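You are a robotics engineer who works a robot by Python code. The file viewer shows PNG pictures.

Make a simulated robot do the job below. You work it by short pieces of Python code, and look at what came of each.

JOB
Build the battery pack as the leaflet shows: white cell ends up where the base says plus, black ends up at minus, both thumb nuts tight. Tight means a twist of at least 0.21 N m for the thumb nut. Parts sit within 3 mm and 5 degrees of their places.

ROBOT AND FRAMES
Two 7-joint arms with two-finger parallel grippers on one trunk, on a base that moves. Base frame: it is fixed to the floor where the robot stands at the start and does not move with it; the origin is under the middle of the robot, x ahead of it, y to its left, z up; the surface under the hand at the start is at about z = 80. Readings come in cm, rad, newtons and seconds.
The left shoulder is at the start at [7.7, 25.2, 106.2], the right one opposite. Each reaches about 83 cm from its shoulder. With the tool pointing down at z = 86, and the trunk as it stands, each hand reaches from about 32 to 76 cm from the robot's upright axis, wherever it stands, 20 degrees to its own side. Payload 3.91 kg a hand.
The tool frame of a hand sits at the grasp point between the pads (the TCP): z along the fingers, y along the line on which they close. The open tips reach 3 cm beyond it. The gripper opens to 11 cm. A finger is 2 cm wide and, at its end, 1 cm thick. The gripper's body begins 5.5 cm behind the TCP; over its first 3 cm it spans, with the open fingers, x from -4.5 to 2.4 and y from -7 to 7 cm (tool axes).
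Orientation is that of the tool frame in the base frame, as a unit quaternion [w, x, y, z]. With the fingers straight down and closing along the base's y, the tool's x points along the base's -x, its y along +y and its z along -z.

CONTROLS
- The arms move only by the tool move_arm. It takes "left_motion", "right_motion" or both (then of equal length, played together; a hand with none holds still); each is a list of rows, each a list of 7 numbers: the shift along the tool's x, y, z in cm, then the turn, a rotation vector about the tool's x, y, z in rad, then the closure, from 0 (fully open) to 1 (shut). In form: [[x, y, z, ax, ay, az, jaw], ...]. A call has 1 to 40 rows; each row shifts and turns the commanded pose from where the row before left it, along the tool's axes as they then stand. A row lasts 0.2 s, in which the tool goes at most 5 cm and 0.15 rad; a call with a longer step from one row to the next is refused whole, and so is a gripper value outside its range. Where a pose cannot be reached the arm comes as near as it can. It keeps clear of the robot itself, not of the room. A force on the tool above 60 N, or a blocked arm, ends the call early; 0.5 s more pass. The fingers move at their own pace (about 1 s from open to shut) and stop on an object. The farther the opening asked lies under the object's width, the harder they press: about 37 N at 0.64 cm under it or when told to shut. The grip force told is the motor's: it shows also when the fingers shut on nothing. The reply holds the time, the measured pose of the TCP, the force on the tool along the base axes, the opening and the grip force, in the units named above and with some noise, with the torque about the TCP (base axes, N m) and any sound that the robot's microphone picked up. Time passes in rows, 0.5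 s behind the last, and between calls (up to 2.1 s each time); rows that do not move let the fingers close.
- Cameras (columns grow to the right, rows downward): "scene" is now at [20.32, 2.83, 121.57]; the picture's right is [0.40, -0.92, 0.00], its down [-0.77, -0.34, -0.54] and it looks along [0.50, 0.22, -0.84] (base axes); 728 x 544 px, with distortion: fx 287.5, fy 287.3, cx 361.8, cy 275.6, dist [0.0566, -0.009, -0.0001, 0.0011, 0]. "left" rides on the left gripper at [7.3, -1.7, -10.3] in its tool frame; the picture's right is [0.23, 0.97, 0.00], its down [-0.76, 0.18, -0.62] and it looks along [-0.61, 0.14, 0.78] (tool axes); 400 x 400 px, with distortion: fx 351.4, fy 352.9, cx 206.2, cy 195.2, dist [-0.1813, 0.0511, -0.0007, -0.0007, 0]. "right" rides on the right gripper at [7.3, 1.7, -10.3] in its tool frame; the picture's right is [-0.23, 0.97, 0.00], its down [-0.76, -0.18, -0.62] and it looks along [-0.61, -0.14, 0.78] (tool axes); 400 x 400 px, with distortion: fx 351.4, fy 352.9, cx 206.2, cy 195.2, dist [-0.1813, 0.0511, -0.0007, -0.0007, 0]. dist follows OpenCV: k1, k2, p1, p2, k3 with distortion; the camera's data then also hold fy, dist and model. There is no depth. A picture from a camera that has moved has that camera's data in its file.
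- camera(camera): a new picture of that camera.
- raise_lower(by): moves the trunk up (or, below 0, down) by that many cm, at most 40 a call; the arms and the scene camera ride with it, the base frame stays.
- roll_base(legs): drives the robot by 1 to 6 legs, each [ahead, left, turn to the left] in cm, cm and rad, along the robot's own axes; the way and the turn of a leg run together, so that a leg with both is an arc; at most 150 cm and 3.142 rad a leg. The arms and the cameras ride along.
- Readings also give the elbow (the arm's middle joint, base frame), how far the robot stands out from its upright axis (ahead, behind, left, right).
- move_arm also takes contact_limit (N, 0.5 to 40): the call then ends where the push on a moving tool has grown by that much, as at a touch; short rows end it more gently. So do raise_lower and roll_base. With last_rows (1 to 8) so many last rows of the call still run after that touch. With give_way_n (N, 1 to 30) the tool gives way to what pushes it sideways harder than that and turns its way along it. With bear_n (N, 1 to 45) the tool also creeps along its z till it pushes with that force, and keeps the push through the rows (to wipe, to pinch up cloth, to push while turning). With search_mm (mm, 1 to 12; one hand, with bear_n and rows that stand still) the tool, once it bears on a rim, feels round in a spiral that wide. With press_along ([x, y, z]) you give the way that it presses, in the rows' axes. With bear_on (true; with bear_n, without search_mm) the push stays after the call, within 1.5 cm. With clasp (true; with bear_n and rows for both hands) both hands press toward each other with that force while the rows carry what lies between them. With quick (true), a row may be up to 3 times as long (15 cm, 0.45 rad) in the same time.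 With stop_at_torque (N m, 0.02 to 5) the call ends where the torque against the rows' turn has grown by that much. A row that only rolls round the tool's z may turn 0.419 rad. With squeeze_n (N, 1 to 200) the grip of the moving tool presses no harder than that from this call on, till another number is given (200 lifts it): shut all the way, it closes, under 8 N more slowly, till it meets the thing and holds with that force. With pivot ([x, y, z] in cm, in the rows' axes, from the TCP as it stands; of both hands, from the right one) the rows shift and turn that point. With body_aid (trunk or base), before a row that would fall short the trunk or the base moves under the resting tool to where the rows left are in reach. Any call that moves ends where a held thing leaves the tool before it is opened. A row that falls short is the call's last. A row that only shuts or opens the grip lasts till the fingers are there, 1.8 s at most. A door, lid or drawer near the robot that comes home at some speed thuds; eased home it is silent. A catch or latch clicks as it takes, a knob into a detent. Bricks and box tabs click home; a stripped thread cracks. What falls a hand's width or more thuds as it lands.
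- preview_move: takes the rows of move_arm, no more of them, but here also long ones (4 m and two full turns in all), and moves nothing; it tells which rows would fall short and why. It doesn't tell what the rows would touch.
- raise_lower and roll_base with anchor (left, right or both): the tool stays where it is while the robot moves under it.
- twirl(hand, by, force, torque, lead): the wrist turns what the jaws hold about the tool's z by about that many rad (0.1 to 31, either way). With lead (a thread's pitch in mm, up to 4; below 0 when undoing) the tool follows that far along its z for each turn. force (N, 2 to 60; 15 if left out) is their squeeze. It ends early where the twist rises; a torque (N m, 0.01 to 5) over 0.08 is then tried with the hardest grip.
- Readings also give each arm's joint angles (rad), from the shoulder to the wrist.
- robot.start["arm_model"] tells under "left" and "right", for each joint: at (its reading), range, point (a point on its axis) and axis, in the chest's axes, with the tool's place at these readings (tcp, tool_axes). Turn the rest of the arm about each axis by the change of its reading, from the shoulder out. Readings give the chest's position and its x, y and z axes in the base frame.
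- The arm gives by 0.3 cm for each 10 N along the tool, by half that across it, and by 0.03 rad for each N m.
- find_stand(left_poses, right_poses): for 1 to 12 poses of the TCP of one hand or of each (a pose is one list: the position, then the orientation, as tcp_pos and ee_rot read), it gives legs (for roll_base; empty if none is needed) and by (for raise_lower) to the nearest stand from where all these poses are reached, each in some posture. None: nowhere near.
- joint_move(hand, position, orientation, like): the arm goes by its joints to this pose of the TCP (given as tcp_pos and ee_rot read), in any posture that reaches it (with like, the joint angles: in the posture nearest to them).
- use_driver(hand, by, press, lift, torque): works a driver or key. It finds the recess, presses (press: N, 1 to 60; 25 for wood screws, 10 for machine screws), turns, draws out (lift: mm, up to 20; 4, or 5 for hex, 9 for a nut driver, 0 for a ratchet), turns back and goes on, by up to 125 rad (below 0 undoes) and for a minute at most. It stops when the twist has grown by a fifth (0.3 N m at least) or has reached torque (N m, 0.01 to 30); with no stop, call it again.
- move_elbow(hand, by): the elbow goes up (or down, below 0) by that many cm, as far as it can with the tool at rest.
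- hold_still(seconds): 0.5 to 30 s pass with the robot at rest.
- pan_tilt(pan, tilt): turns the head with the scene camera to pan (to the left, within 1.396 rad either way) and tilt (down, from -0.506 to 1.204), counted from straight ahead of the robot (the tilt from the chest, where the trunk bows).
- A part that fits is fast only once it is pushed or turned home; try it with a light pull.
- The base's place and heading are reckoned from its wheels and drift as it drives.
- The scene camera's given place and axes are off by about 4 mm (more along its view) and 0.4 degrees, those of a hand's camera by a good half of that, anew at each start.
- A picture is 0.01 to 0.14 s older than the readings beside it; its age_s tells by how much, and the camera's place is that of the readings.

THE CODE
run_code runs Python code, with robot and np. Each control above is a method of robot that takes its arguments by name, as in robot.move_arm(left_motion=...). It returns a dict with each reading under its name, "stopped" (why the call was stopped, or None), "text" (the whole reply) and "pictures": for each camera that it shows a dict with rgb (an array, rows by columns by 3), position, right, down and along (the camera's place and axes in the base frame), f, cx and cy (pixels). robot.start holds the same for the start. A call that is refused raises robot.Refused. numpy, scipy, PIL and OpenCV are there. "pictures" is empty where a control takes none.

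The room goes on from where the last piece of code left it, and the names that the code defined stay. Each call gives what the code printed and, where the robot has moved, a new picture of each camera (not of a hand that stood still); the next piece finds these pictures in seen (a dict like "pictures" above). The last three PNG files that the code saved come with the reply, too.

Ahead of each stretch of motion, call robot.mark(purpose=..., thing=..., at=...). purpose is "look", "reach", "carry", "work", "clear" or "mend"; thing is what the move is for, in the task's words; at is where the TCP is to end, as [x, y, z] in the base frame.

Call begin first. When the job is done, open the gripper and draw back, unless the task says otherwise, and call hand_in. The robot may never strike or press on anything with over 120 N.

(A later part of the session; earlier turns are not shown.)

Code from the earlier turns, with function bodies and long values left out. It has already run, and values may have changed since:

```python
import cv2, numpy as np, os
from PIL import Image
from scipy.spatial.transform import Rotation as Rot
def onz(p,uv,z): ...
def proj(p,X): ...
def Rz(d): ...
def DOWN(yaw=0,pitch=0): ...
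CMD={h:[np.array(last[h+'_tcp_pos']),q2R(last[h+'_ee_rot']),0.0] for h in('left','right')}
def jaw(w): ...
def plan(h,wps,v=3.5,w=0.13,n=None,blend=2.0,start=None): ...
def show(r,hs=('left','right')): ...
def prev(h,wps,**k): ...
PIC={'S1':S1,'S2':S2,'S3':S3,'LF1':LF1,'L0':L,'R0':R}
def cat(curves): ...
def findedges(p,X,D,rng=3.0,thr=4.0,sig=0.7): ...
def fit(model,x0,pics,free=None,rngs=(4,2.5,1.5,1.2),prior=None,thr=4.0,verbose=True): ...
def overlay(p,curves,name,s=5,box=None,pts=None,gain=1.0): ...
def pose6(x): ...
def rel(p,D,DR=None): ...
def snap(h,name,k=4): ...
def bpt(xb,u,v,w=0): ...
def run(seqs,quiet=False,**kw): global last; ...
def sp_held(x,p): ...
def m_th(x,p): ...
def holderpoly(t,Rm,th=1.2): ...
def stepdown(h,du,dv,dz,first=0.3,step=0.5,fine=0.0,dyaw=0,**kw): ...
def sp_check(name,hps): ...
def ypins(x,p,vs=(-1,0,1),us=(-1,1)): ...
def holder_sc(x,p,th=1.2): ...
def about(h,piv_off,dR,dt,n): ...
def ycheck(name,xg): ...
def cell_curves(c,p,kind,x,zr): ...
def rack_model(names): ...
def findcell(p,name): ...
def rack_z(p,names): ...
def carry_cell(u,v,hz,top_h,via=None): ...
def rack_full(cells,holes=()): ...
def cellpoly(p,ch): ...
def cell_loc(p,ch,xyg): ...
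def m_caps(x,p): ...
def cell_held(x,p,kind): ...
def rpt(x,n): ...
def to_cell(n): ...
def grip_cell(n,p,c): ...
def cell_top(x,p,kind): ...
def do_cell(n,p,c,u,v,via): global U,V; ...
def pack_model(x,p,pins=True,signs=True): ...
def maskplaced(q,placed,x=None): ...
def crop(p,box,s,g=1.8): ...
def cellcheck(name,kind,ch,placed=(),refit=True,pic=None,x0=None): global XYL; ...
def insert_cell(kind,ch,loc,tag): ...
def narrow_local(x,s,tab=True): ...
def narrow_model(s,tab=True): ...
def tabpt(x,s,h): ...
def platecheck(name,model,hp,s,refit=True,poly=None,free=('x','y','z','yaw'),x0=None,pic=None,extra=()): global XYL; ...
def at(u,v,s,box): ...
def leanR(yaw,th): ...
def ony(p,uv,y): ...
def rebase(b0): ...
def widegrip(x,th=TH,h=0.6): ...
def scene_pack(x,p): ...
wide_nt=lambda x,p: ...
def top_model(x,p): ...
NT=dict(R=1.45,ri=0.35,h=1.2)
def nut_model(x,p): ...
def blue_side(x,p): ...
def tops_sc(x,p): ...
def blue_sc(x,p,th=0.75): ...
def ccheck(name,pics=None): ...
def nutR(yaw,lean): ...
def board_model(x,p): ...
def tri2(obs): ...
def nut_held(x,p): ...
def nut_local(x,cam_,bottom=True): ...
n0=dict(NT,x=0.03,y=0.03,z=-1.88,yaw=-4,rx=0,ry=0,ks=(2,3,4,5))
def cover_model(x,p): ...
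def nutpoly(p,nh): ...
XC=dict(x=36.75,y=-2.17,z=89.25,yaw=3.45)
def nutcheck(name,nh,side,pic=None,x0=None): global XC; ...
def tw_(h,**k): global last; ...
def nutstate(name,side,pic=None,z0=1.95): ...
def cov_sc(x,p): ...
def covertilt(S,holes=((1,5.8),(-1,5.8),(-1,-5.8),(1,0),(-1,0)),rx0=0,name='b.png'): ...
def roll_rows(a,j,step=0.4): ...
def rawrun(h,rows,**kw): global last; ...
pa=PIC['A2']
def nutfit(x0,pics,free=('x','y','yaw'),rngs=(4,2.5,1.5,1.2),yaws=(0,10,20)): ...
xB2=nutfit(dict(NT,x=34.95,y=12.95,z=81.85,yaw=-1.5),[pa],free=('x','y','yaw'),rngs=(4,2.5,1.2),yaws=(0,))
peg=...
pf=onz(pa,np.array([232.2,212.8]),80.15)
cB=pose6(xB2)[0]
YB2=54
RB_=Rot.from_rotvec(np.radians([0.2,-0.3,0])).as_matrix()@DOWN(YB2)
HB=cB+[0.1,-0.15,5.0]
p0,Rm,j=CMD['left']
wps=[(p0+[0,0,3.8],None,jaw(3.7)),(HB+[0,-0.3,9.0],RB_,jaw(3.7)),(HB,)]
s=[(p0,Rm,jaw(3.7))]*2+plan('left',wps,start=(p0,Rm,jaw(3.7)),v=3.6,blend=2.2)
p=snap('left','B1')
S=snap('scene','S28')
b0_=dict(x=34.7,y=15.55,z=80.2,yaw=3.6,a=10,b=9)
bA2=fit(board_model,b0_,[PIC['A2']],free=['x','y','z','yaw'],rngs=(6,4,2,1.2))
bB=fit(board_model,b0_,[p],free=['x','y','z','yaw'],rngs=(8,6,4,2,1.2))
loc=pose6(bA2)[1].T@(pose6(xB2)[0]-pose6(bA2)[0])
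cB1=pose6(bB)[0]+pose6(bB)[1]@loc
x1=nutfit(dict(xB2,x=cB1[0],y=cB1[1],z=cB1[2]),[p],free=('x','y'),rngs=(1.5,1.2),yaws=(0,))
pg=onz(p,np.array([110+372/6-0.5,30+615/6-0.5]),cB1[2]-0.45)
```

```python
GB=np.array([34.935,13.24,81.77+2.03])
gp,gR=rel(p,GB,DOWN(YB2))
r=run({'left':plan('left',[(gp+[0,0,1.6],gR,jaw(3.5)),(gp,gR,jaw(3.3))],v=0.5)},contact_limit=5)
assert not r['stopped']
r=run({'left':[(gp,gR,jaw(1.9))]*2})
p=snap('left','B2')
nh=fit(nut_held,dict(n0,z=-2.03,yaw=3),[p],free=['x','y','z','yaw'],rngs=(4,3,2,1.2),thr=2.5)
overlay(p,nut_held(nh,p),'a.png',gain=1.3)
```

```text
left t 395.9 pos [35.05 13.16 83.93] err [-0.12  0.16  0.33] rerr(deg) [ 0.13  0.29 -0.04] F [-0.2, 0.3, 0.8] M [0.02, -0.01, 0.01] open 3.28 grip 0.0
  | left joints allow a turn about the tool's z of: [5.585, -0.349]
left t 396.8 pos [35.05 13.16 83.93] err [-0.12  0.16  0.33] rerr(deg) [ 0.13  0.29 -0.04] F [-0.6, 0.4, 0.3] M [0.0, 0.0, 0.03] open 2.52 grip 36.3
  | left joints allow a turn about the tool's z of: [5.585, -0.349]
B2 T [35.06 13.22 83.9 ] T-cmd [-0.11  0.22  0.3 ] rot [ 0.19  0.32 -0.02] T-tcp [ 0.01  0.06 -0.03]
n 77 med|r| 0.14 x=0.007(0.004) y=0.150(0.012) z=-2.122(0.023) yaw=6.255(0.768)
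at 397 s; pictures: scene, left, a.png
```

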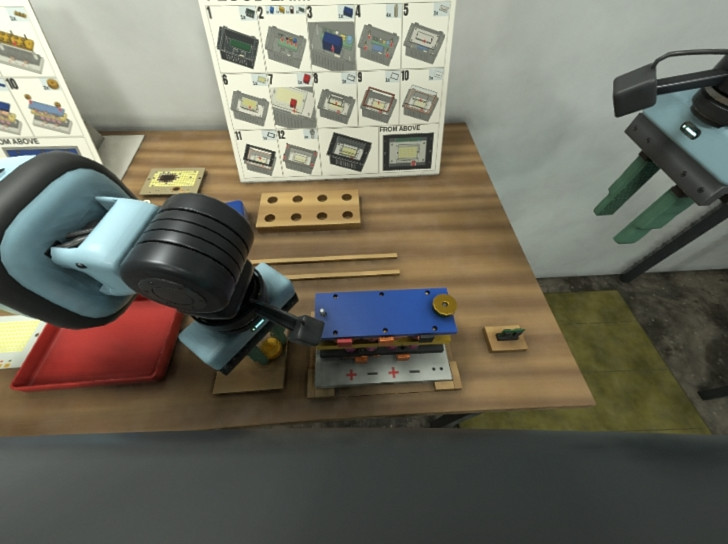

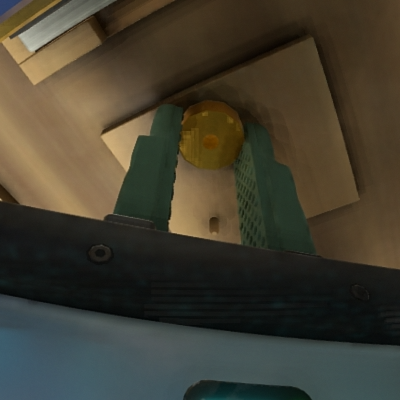

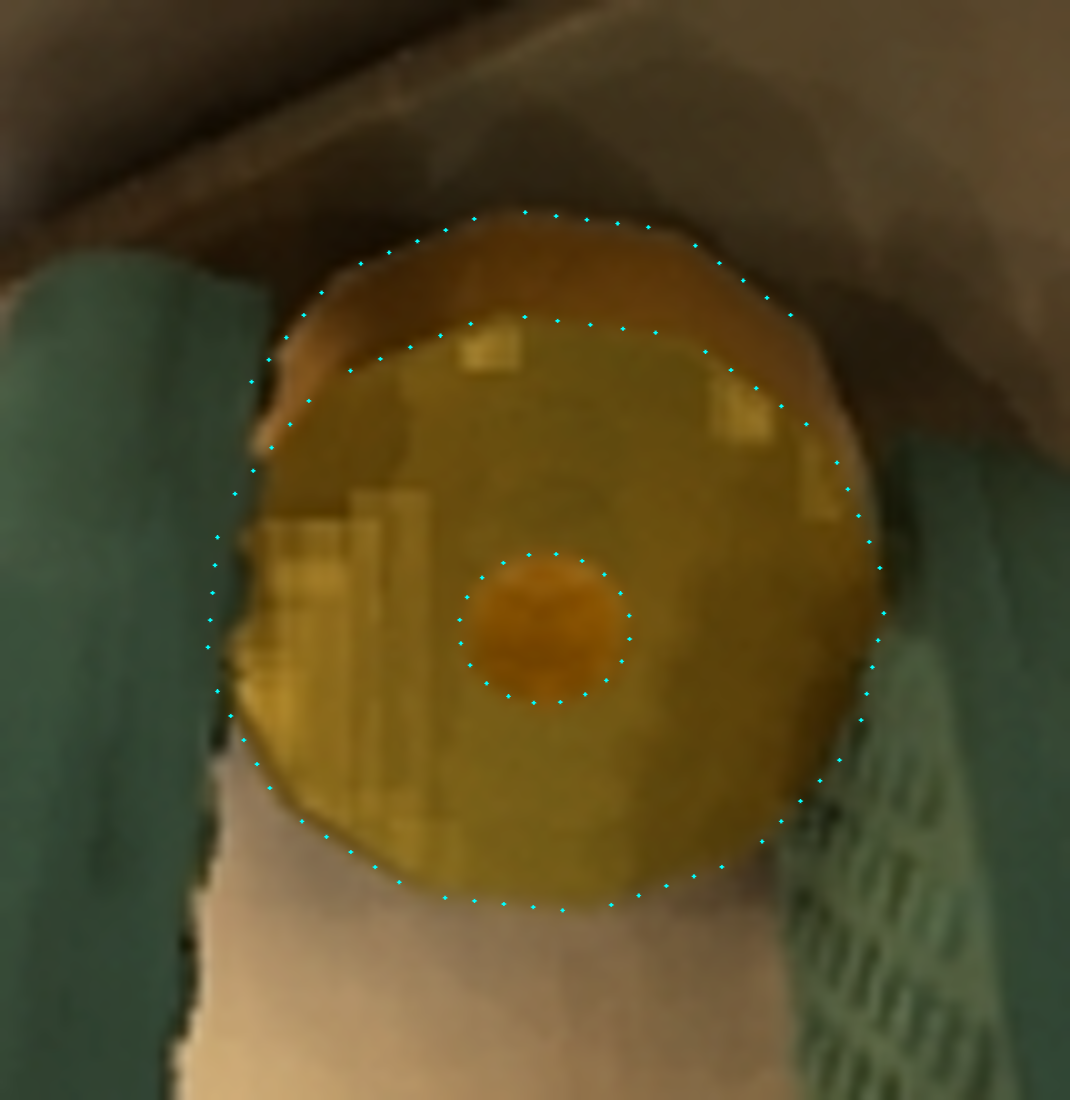

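```python
nhB=dict(nh)
D=np.array([36.45,5.15,94.7])
robot.mark(purpose='carry',thing='second thumb nut',at=[36.3,5.2,93.4])
p0,Rm,j=CMD['left']
wps=[(np.array([p0[0],p0[1]+0.1,96.3]),),(D+[0,0,1.6],),(D,)]
r=run({'left':plan('left',wps,v=3.3,blend=2.2)})
XC=dict(x=36.62,y=-1.98,z=89.25,yaw=3.1)
top,bot=nutcheck('B3',nhB,1)
```

```text
left t 399.1 pos [36.34  5.21 95.13] err [-0.11  0.06  0.43] rerr(deg) [ 0.13  0.29 -0.04] F [-0.7, -0.5, -1.1] M [-0.01, -0.01, 0.02] open 2.51 grip 36.5
  | left joints allow a turn about the tool's z of: [5.76, -0.349]
B3 T [36.43  5.23 95.1 ] T-cmd [-0.02  0.08  0.4 ] rot [0.2  0.33 0.  ] T-tcp [ 0.09  0.02 -0.03]
n 45 med|r| 0.13 x=36.675(0.010) y=-2.092(0.010) z=89.245(0.021) yaw=2.787(0.086)
nut top [0.01 0.01 3.73] foot [0.01 0.01 2.13] tool z [ 0. -0. -1.]
at 399 s; pictures: scene, left, a.png
```

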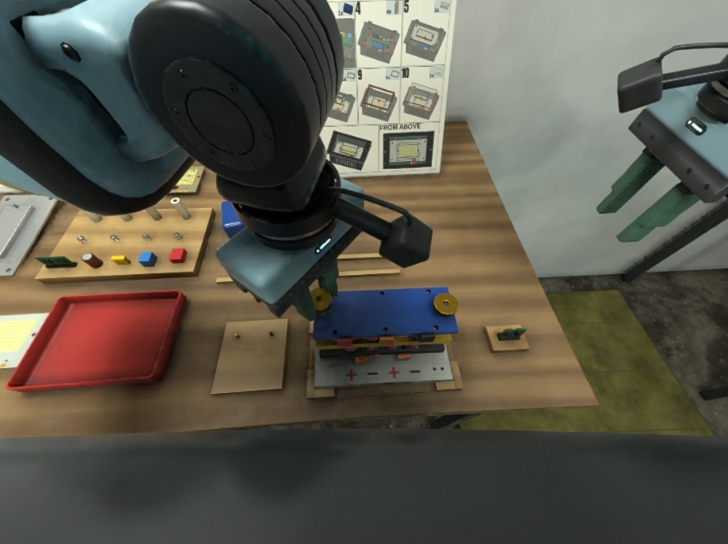

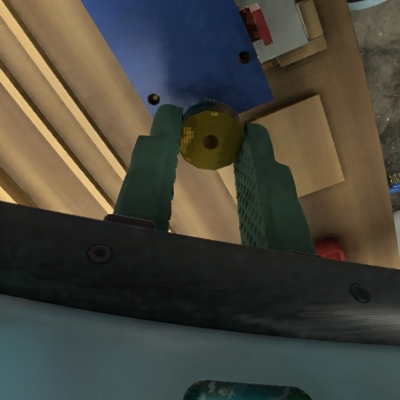

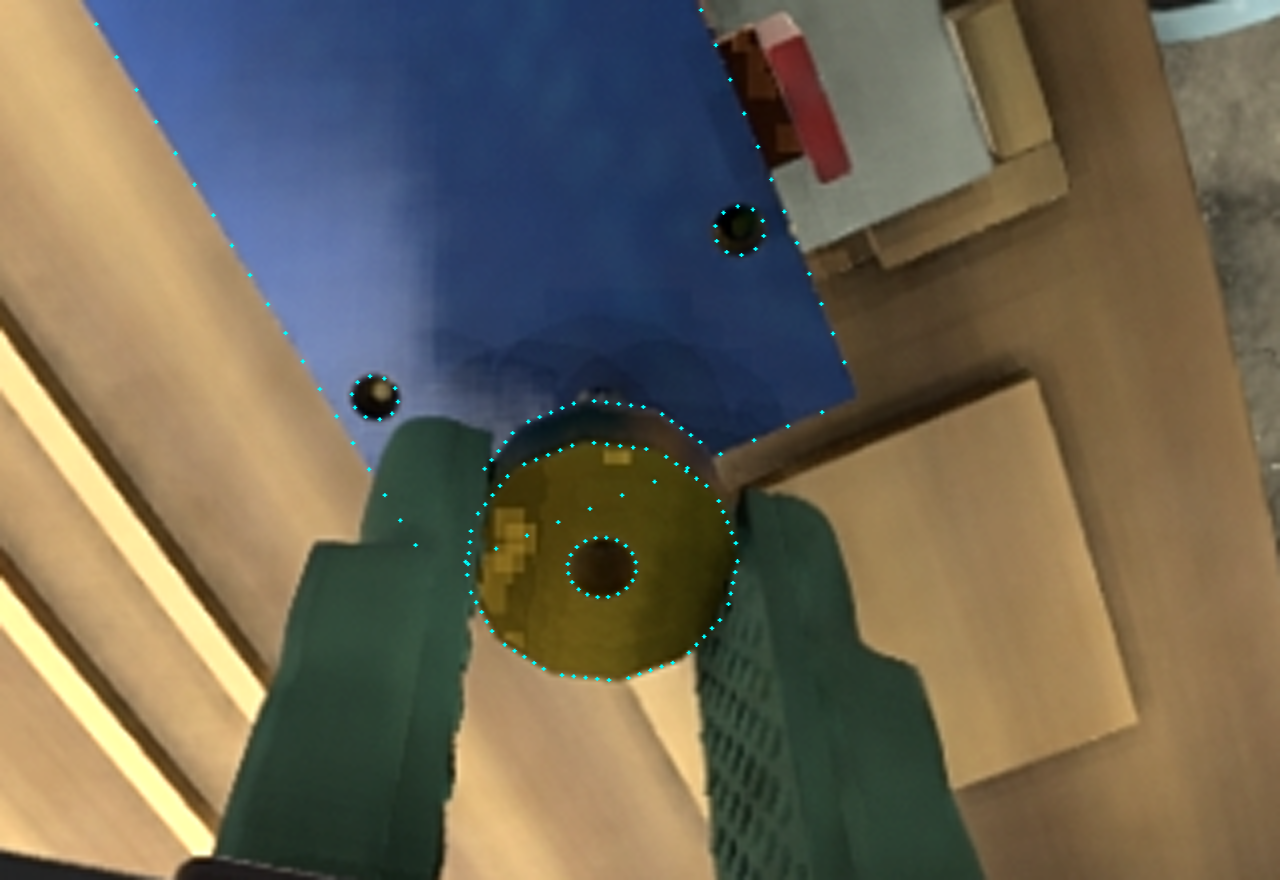

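```python
r=stepdown('left',0.0,0.0,1.95,first=0.3,step=0.25,fine=0.6,contact_limit=3)
top,bot=nutcheck('B4',nhB,1)
```

```text
left t 401.5 pos [36.28  5.24 93.22] err [-0.17  0.09  0.47] rerr(deg) [ 0.18  0.45 -0.05] F [0.7, -1.0, -0.1] M [0.01, 0.03, -0.01] open 2.51 grip 36.0
STOPPED: stopped in row 9 (left hand): the force on the tool changed by as much as was asked; the commanded pose now lies on the row's line, as far along as the tool got
  | left joints allow a turn about the tool's z of: [5.76, -0.349] / stopped in row 9 (left hand): the force on the tool changed by as much as was asked; the commanded pose now lies on the row's line, as far along as the tool got
B4 T [36.39  5.26 93.27] T-cmd [-0.06  0.11  0.3 ] rot [ 0.13  0.45 -0.15] T-tcp [0.11 0.02 0.05]
n 45 med|r| 0.13 x=36.724(0.010) y=-2.076(0.010) z=89.343(0.019) yaw=2.680(0.085)
nut top [-0.1   0.03  1.81] foot [-0.1   0.02  0.21] tool z [-0. -0. -1.]
at 402 s; pictures: scene, left, a.png
```

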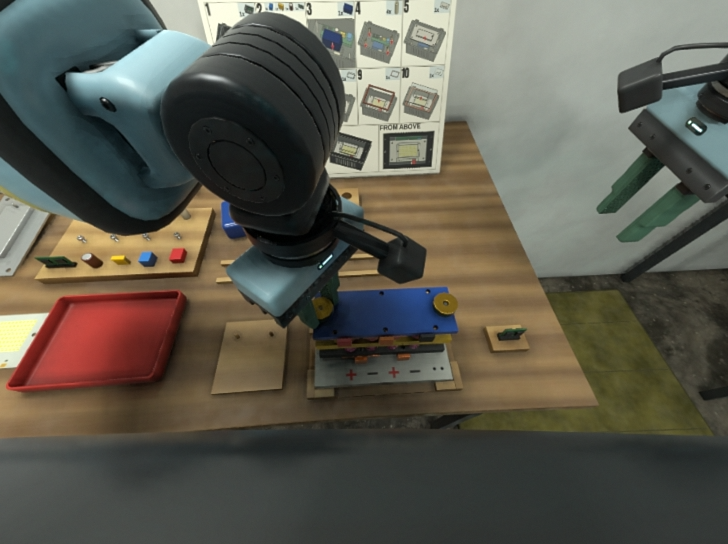

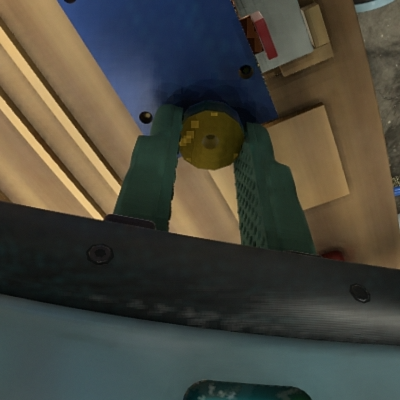

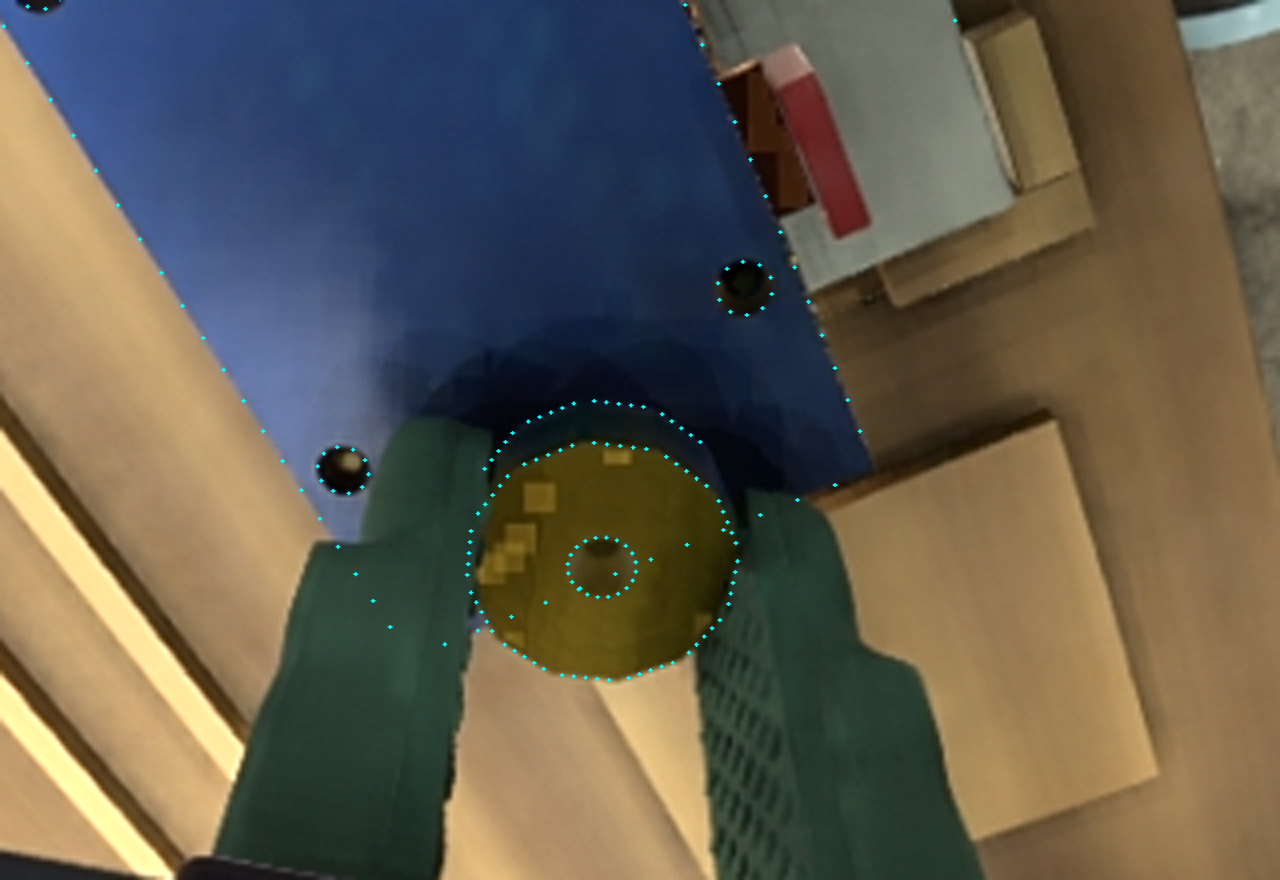

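```python
robot.mark(purpose='work',thing='second thumb nut',at=[36.3,5.15,93.0])
j=CMD['left'][2]
rows=[[0,0,0.15,0,0,0,j]]+roll_rows(5.5,j)
piv=[0.15,0,0]
P0,R0,_=CMD['left']
try:
    r=robot.move_arm(left_motion=rows,pivot=piv,stop_at_torque=0.15); last=r
    R1=R0@Rz(np.degrees(5.5)); CMD['left']=[P0+R0@[0.15,0,0.15]-R1@[0.15,0,0],R1,j]; show(r,('left',))
    print(r['stopped'])
    xn,xc=nutstate('B5',1)
except robot.Refused as e: print('refused',e)
```

```text
left t 405.2 pos [36.04  5.17 93.26] err [-0.3  -0.01  0.44] rerr(deg) [ 0.15  0.42 -0.16] F [-2.7, 0.0, -0.2] M [0.01, 0.0, 0.06] open 2.51 grip 36.4
  | left joints allow a turn about the tool's z of: [0.175, -5.934]
None
B5 T [36.12  5.3  93.16] T-cmd [-0.22  0.12  0.34] rot [0.03 0.39 0.  ] T-tcp [ 0.08  0.13 -0.1 ]
n 49 med|r| 0.11 x=36.589(0.008) y=-2.050(0.008) z=89.275(0.014) yaw=3.161(0.076)
score 45 nut top [-0.06  0.    1.77] nut yaw 15.2 in tool [0.15 0.01 2.11] abs [36.13  5.14 91.04]
at 405 s; pictures: scene, left, a.png
```

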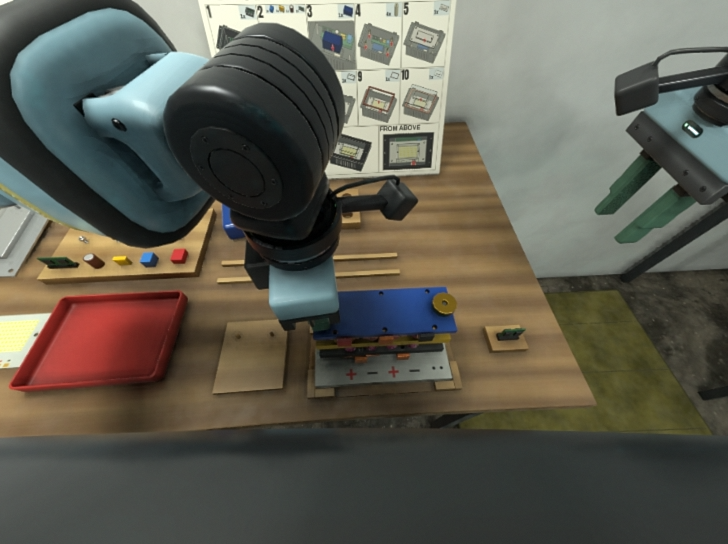

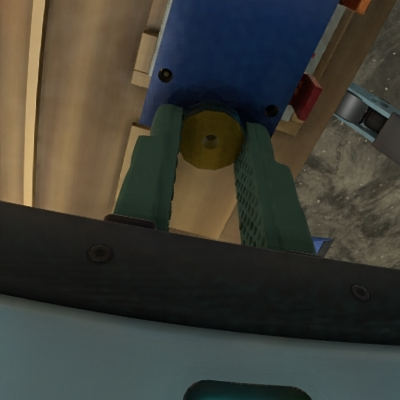

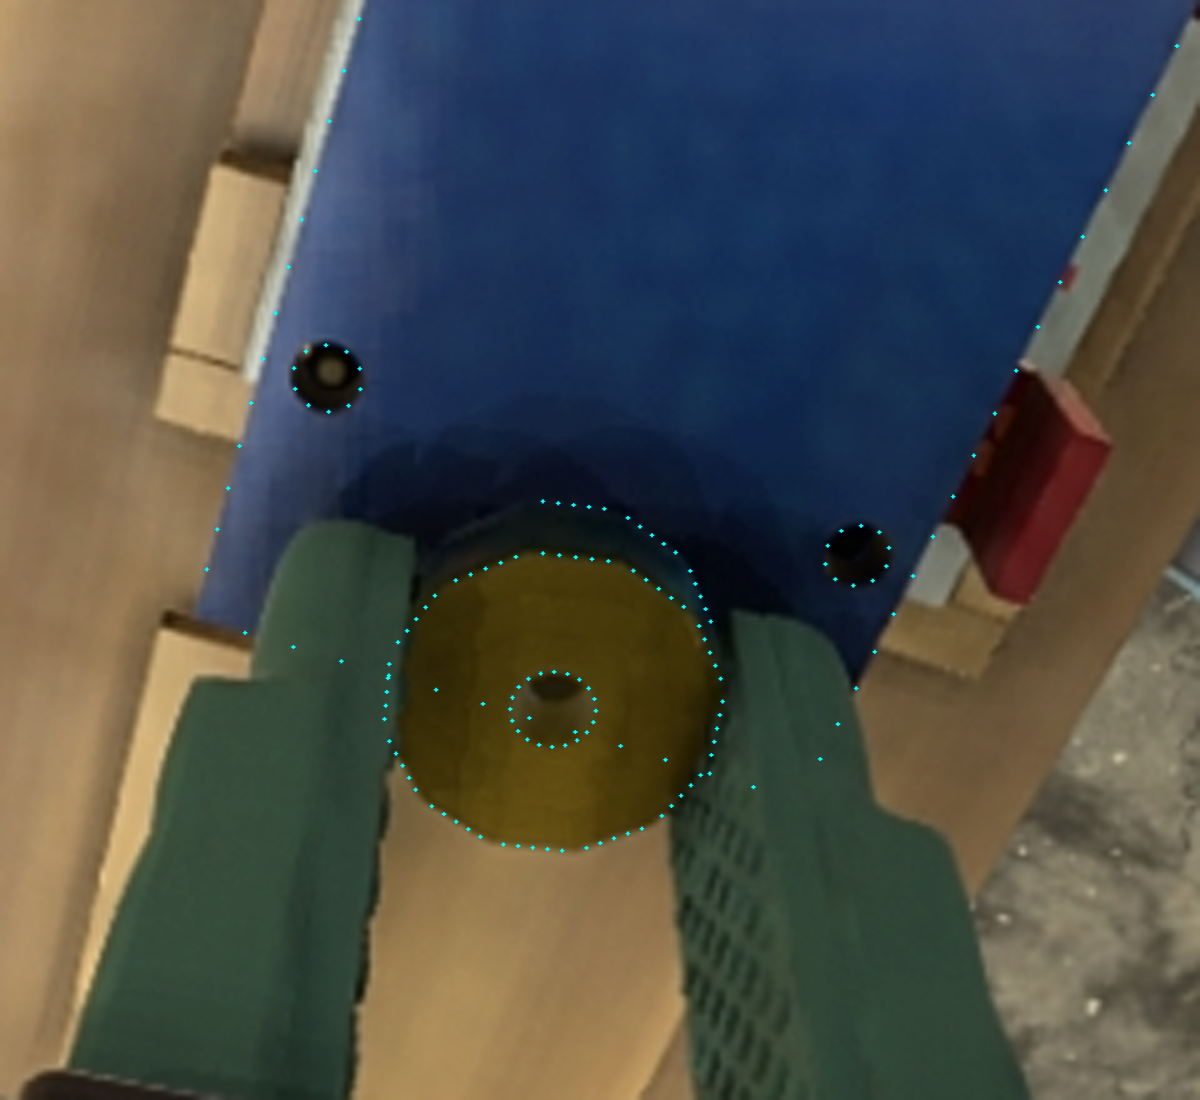

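```python
def stroke(h,pre,back=5.5,fwd=5.5,jg=jaw(2.2),jo=jaw(3.7),dz=0.06,stop=0.15,step=0.4):
    rows=[[0,0,0,0,0,0,jo],list(pre)+[0,0,0,jo]]+roll_rows(-back,jo)+[[0,0,0,0,0,0,jg],[0,0,dz,0,0,0,jg]]+roll_rows(fwd,jg,step)
    return rawrun(h,rows,stop_at_torque=stop)
pre=np.array([0.15,0,0.15])+CMD['left'][1].T@[-0.03,0,0]
r=stroke('left',pre)
xn,xc=nutstate('B6',1)
S=snap('scene','S29'); Image.fromarray(crop(S,(300,270,540,400),5.5,1.2)).save('b.png')
```

```text
left t 413.2 pos [36.17  5.16 93.06] err [-0.16  0.13  0.45] rerr(deg) [0.38 0.52 0.  ] F [-2.2, 0.9, -0.3] M [0.0, -0.02, 0.0] open 2.56 grip 17.8
  | left joints allow a turn about the tool's z of: [0.175, -5.934]
B6 T [36.12  5.27 92.87] T-cmd [-0.22  0.24  0.26] rot [0.25 0.46 0.18] T-tcp [-0.05  0.11 -0.19]
n 49 med|r| 0.10 x=36.581(0.007) y=-1.944(0.008) z=89.217(0.013) yaw=3.261(0.075)
score 52 nut top [-0.07  0.02  1.67] nut yaw 1.1 in tool [0.01 0.01 1.98] abs [36.1   5.26 90.89]
at 413 s; pictures: scene, a.png, b.png
```

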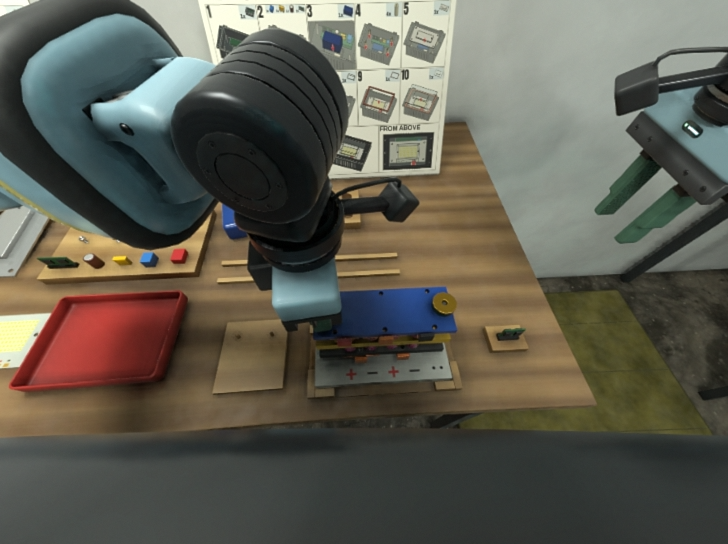

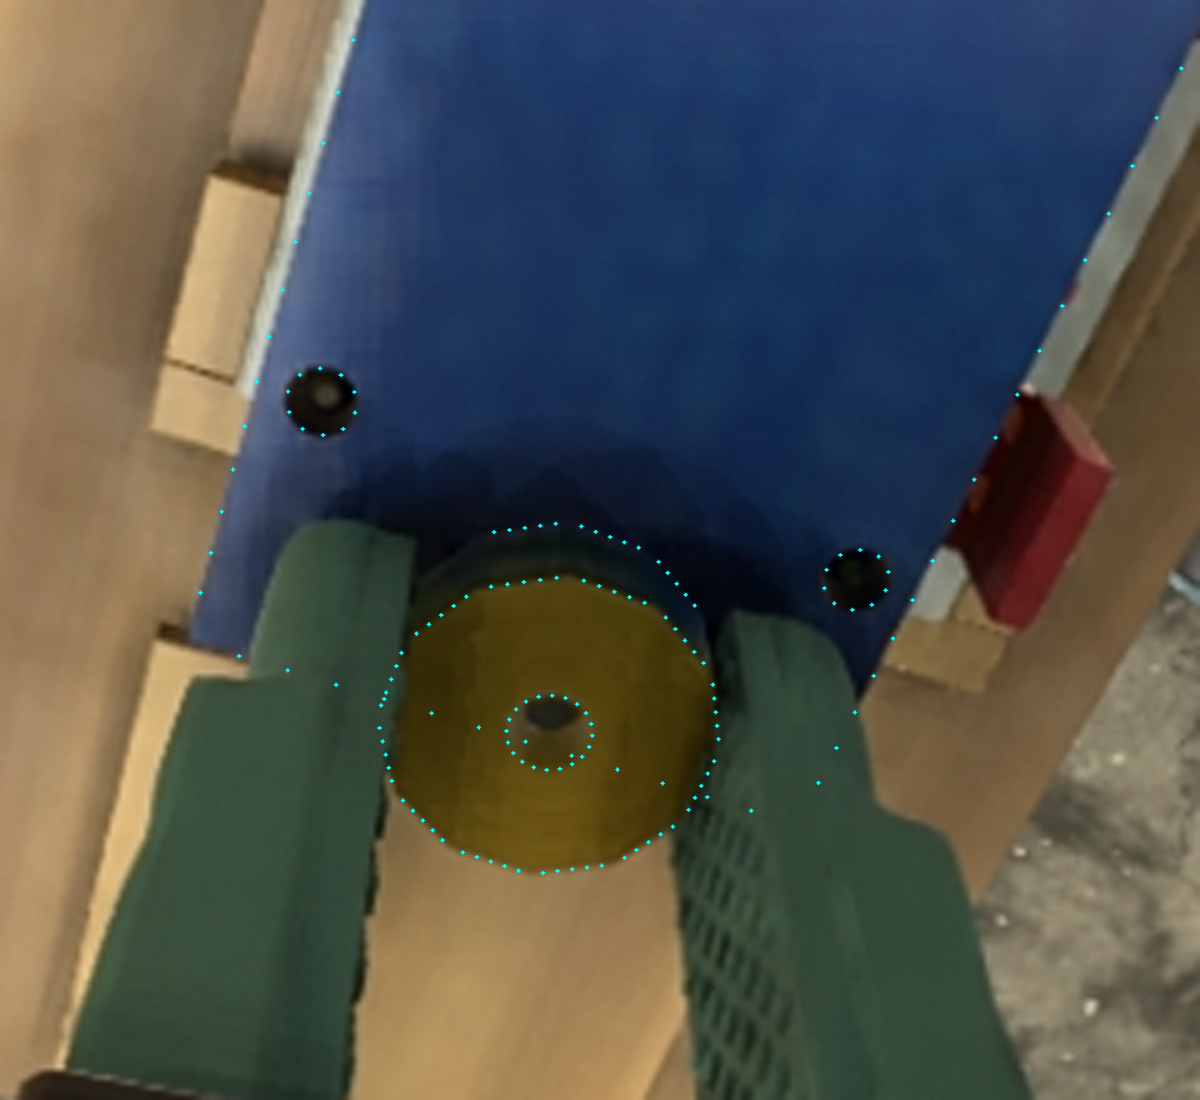

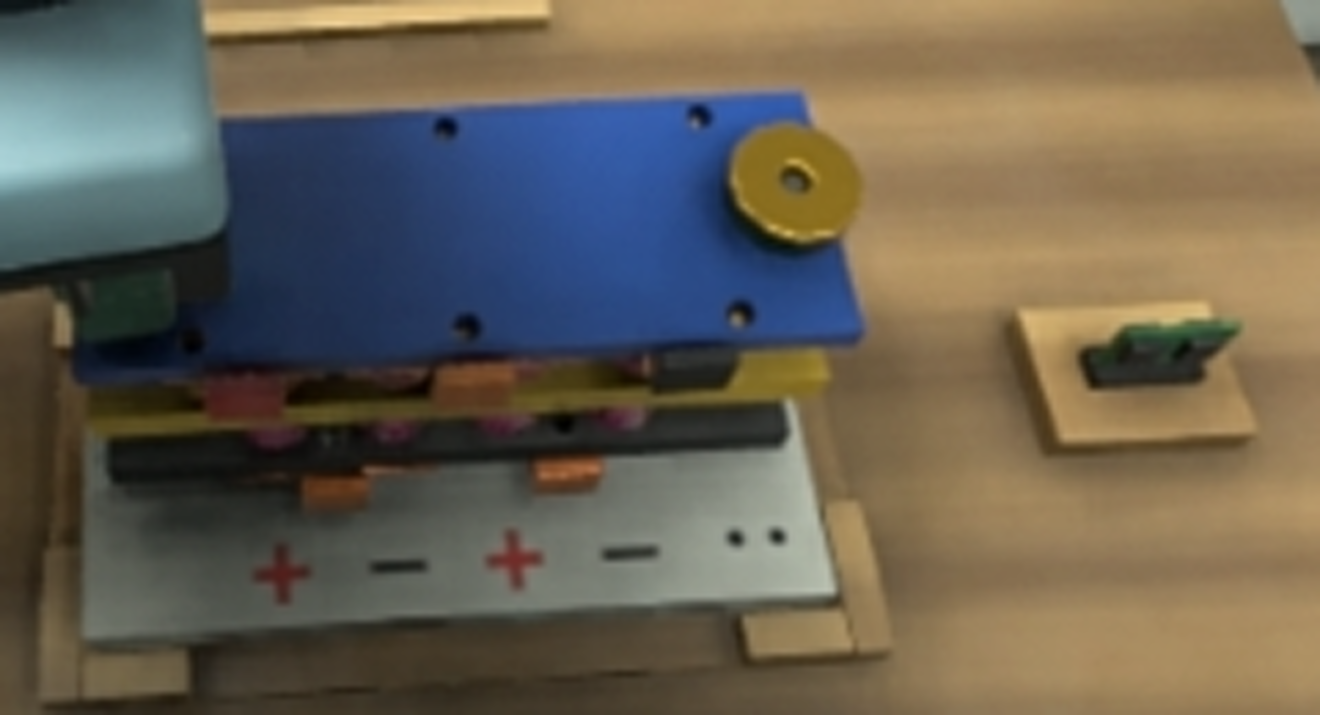

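```python
r=stroke('left',[0,0,0.05],stop=0.12,step=0.35)
xn,xc=nutstate('B7',1)
S=snap('scene','S30'); Image.fromarray(crop(S,(300,270,540,400),5.5,1.2)).save('b.png')
```

```text
left t 421.7 pos [36.19  5.06 92.92] err [-0.14  0.03  0.42] rerr(deg) [ 0.31  0.43 -0.32] F [-1.6, 1.7, 3.6] M [0.03, 0.04, 0.06] open 2.56 grip 17.2
  | left joints allow a turn about the tool's z of: [0.175, -5.934]
B7 T [36.21  5.13 92.78] T-cmd [-0.12  0.1   0.28] rot [ 0.3   0.38 -0.42] T-tcp [ 0.02  0.07 -0.14]
n 49 med|r| 0.15 x=36.671(0.008) y=-2.100(0.009) z=89.237(0.014) yaw=3.186(0.080)
score 46 nut top [-0.06  0.01  1.58] nut yaw 16.0 in tool [0.03 0.01 1.96] abs [36.21  5.1  90.82]
at 422 s; pictures: scene, a.png, b.png
```

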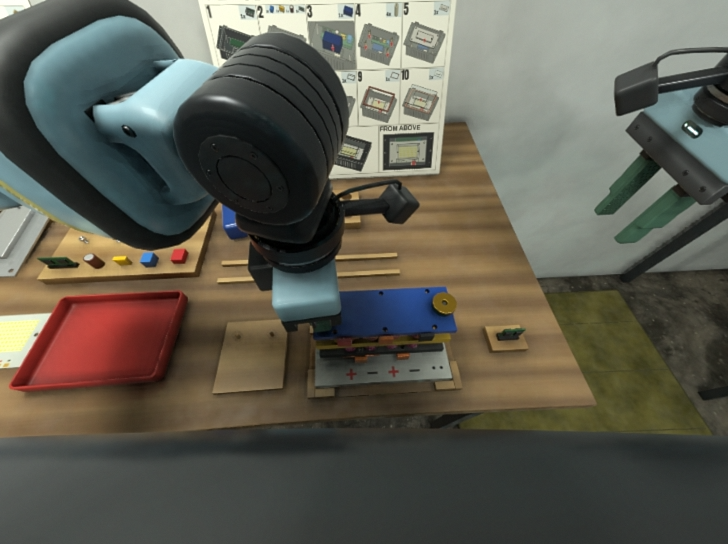

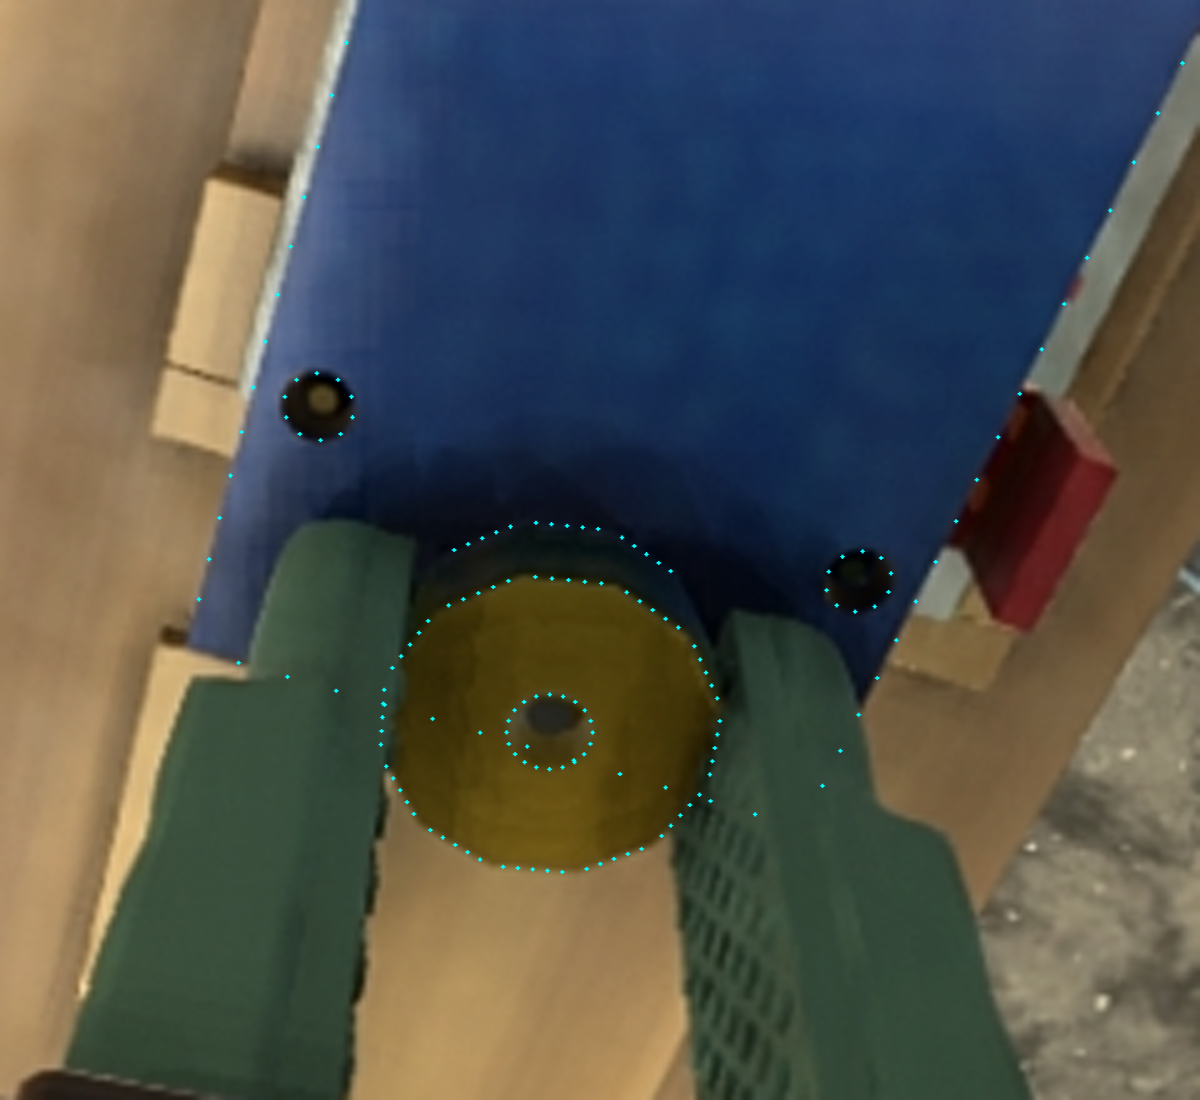

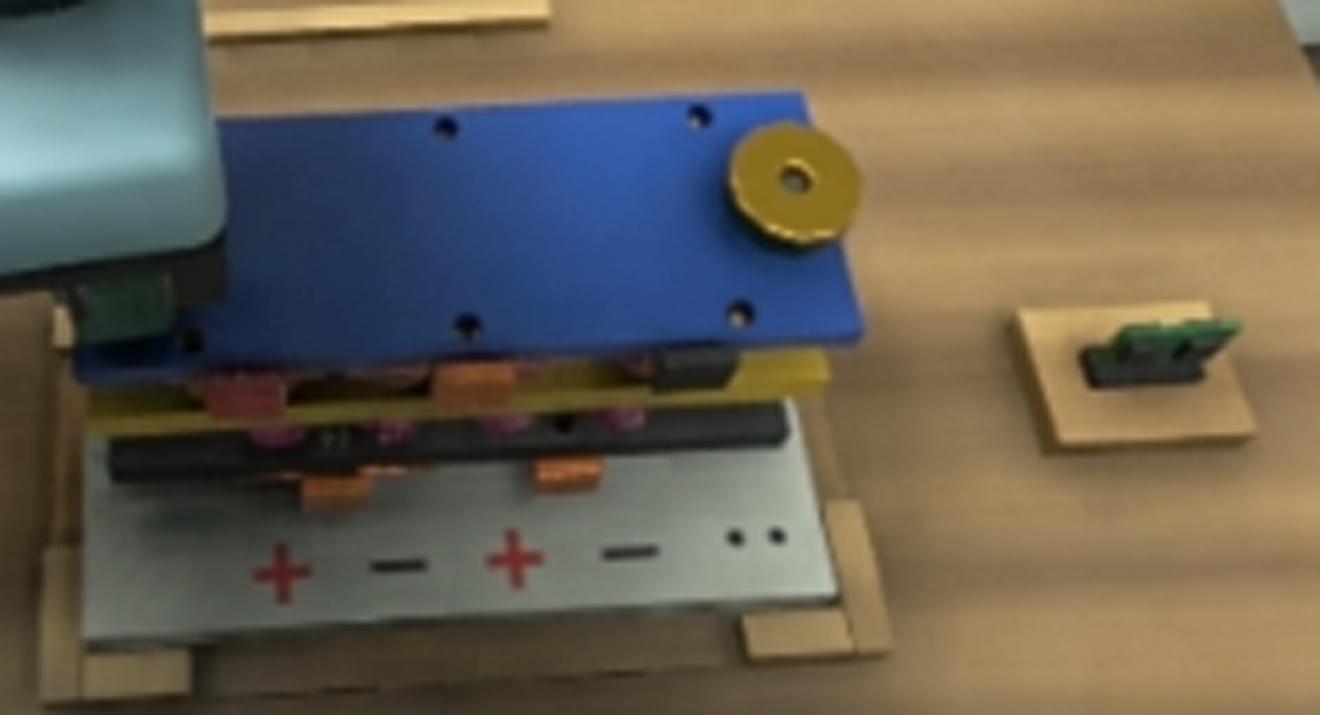

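```python
r=tw_('left',by=12.6,lead=1.0,force=20,torque=0.3)
print(r['stopped'])
xn,xc=nutstate('B8',1)
S=snap('scene','S31'); Image.fromarray(crop(S,(300,270,540,400),5.5,1.2)).save('b.png')
```

```text
clock: 460.1
left_tcp_pos: [36.12, 5.16, 92.75]
left_ee_rot: [0.002, 0.651, 0.759, 0.0]
left_contact_force: [0.3, -0.6, 0.6]
left_mean force: [-0.15, 0.01, -0.1]
left_moment: [-0.01, 0.0, 0.0]
left_opening: 3.95
left_gripper_force: 0.1
left_joint angles: [2.016, 0.365, -1.246, 2.187, 1.634, -1.866, 0.396]
left_elbow: [40.07, 34.28, 102.36]
fingers rolled: 6.178
strokes: 5
stopped: the twist at the wrist rose to the torque asked for
yaw -81.24010562635269 pos [36.12  5.16 92.75]
the twist at the wrist rose to the torque asked for
B8 T [36.25  5.13 92.62] T-cmd [-0.08  0.11  0.29] rot [ 0.17 -0.02 -0.1 ] T-tcp [ 0.13 -0.03 -0.13]
n 26 med|r| 0.05 x=36.648(0.029) y=-2.018(0.025) z=89.595(0.070) yaw=3.301(0.137)
score 72 nut top [ 0.04 -0.06  1.19] nut yaw 17.5 in tool [-0.02  0.01  1.83] abs [36.28  5.11 90.78]
at 460 s; pictures: scene, left, a.png, b.png
```

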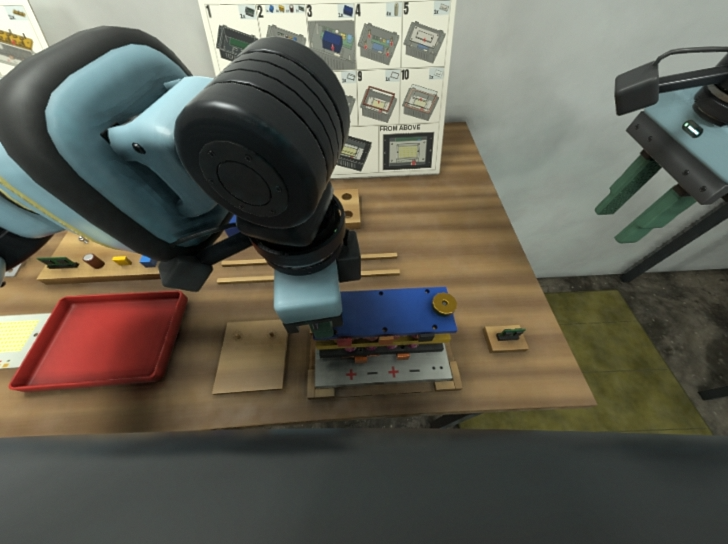

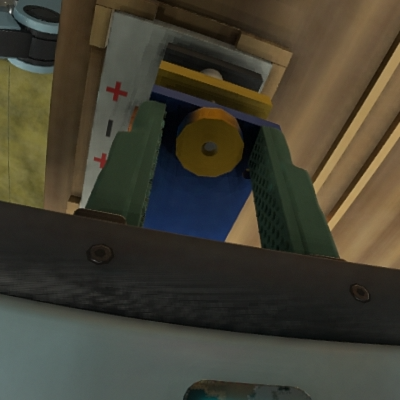

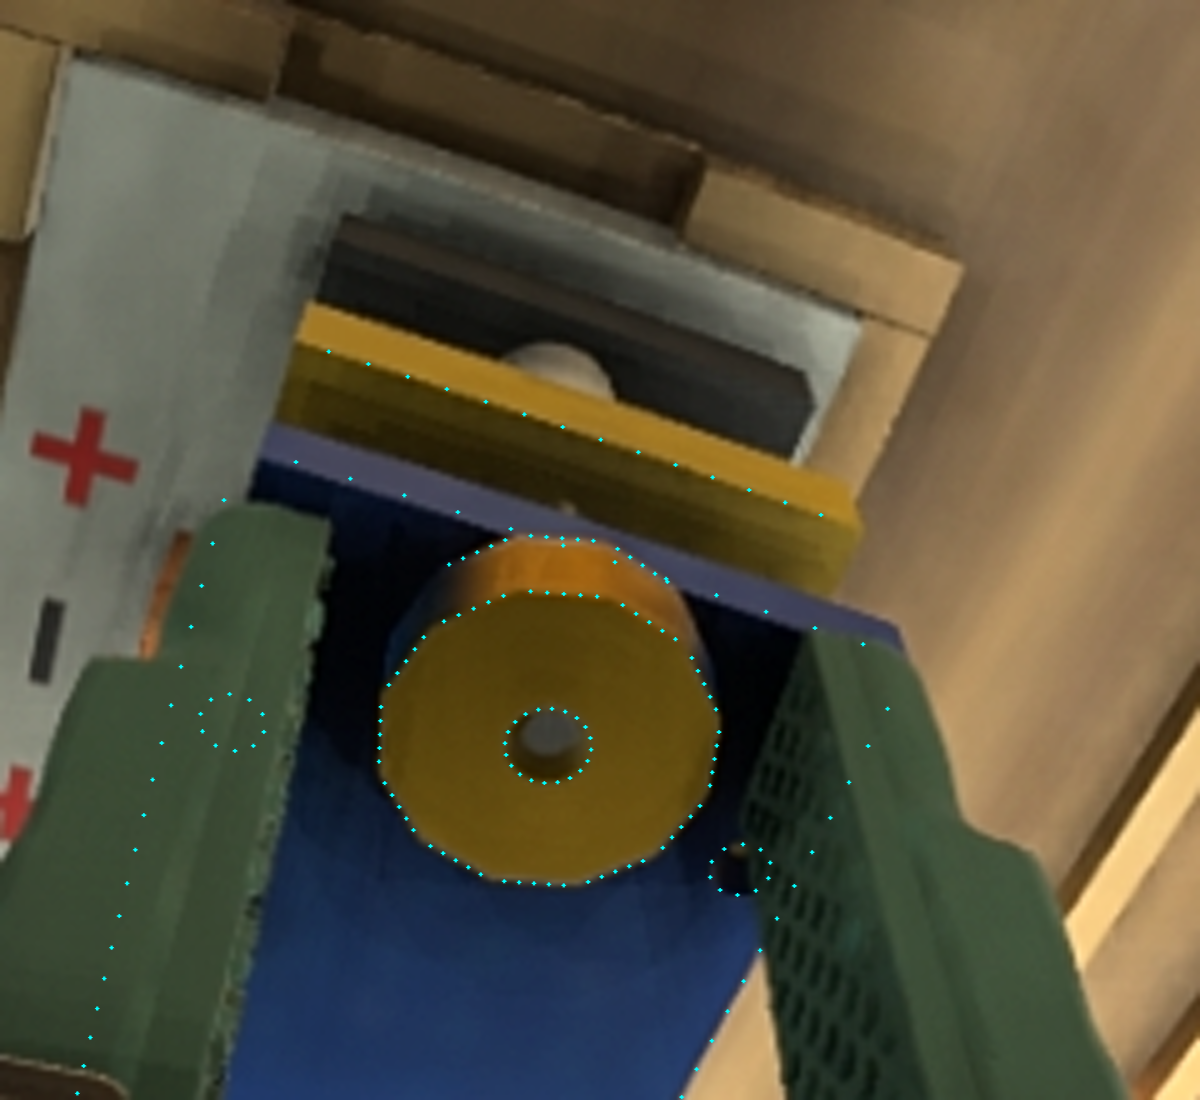

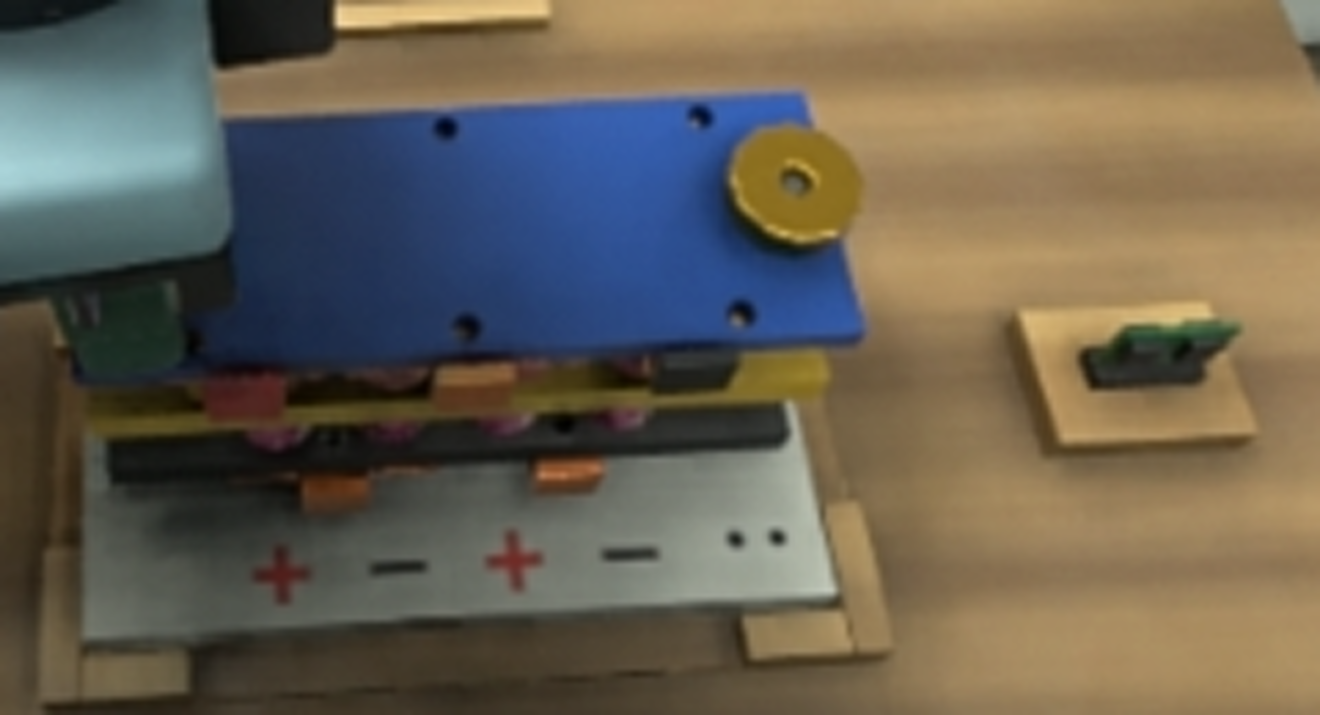

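```python
robot.mark(purpose='reach',thing='first thumb nut',at=[37.0,-9.3,92.7])
p0,Rm,j=CMD['left']; D=p0+Rz(3.1)@[0,-14.4,0]+[-0.05,-0.1,0]
wps=[(p0+[0,0,3.0],),(D+[0,0,3.0],),(D+[0,0,1.3],)]
s=plan('left',wps,v=3.2,blend=1.4); print(min(P_[2] for P_,_,_ in s if -8.5<P_[1]<4))
r=run({'left':s})
p=snap('left','A10')
c0_=bpt(dict(x=36.67,y=-2.12,z=89.25,yaw=3.1),0,-7.2,1.55)
x1=nutfit(dict(NT,x=c0_[0],y=c0_[1],z=c0_[2],yaw=0),[p],free=('x','y','yaw'),rngs=(6,4,2.5,1.5,1.2))
x1=nutfit(x1,[p],free=('x','y','z','yaw'),rngs=(2,1.2),yaws=(0,))
print('in tool',p['TR'].T@(pose6(x1)[0]-p['T']))
overlay(p,nut_model(x1,p),'a.png',6,(110,30,310,200),gain=1.5)
```

```text
95.32740549030102
left t 462.1 pos [36.79 -9.5  93.9 ] err [-0.27 -0.05  0.27] rerr(deg) [ 0.08  0.17 -0.32] F [0.3, -0.3, 0.6] M [0.04, 0.01, -0.03] open 3.95 grip 0.1
  | left joints allow a turn about the tool's z of: [3.316, -2.618]
A10 T [36.71 -9.44 93.81] T-cmd [-0.35  0.02  0.18] rot [ 0.26  0.07 -0.21] T-tcp [-0.08  0.06 -0.09]
score 60.8 {'x': 36.953, 'y': -9.287, 'z': np.float64(90.8), 'yaw': 12.608}
score 58.1 {'x': 36.958, 'y': -9.297, 'z': 90.781, 'yaw': 12.463}
in tool [0.1  0.25 3.03]
at 462 s; pictures: scene, left, a.png
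```

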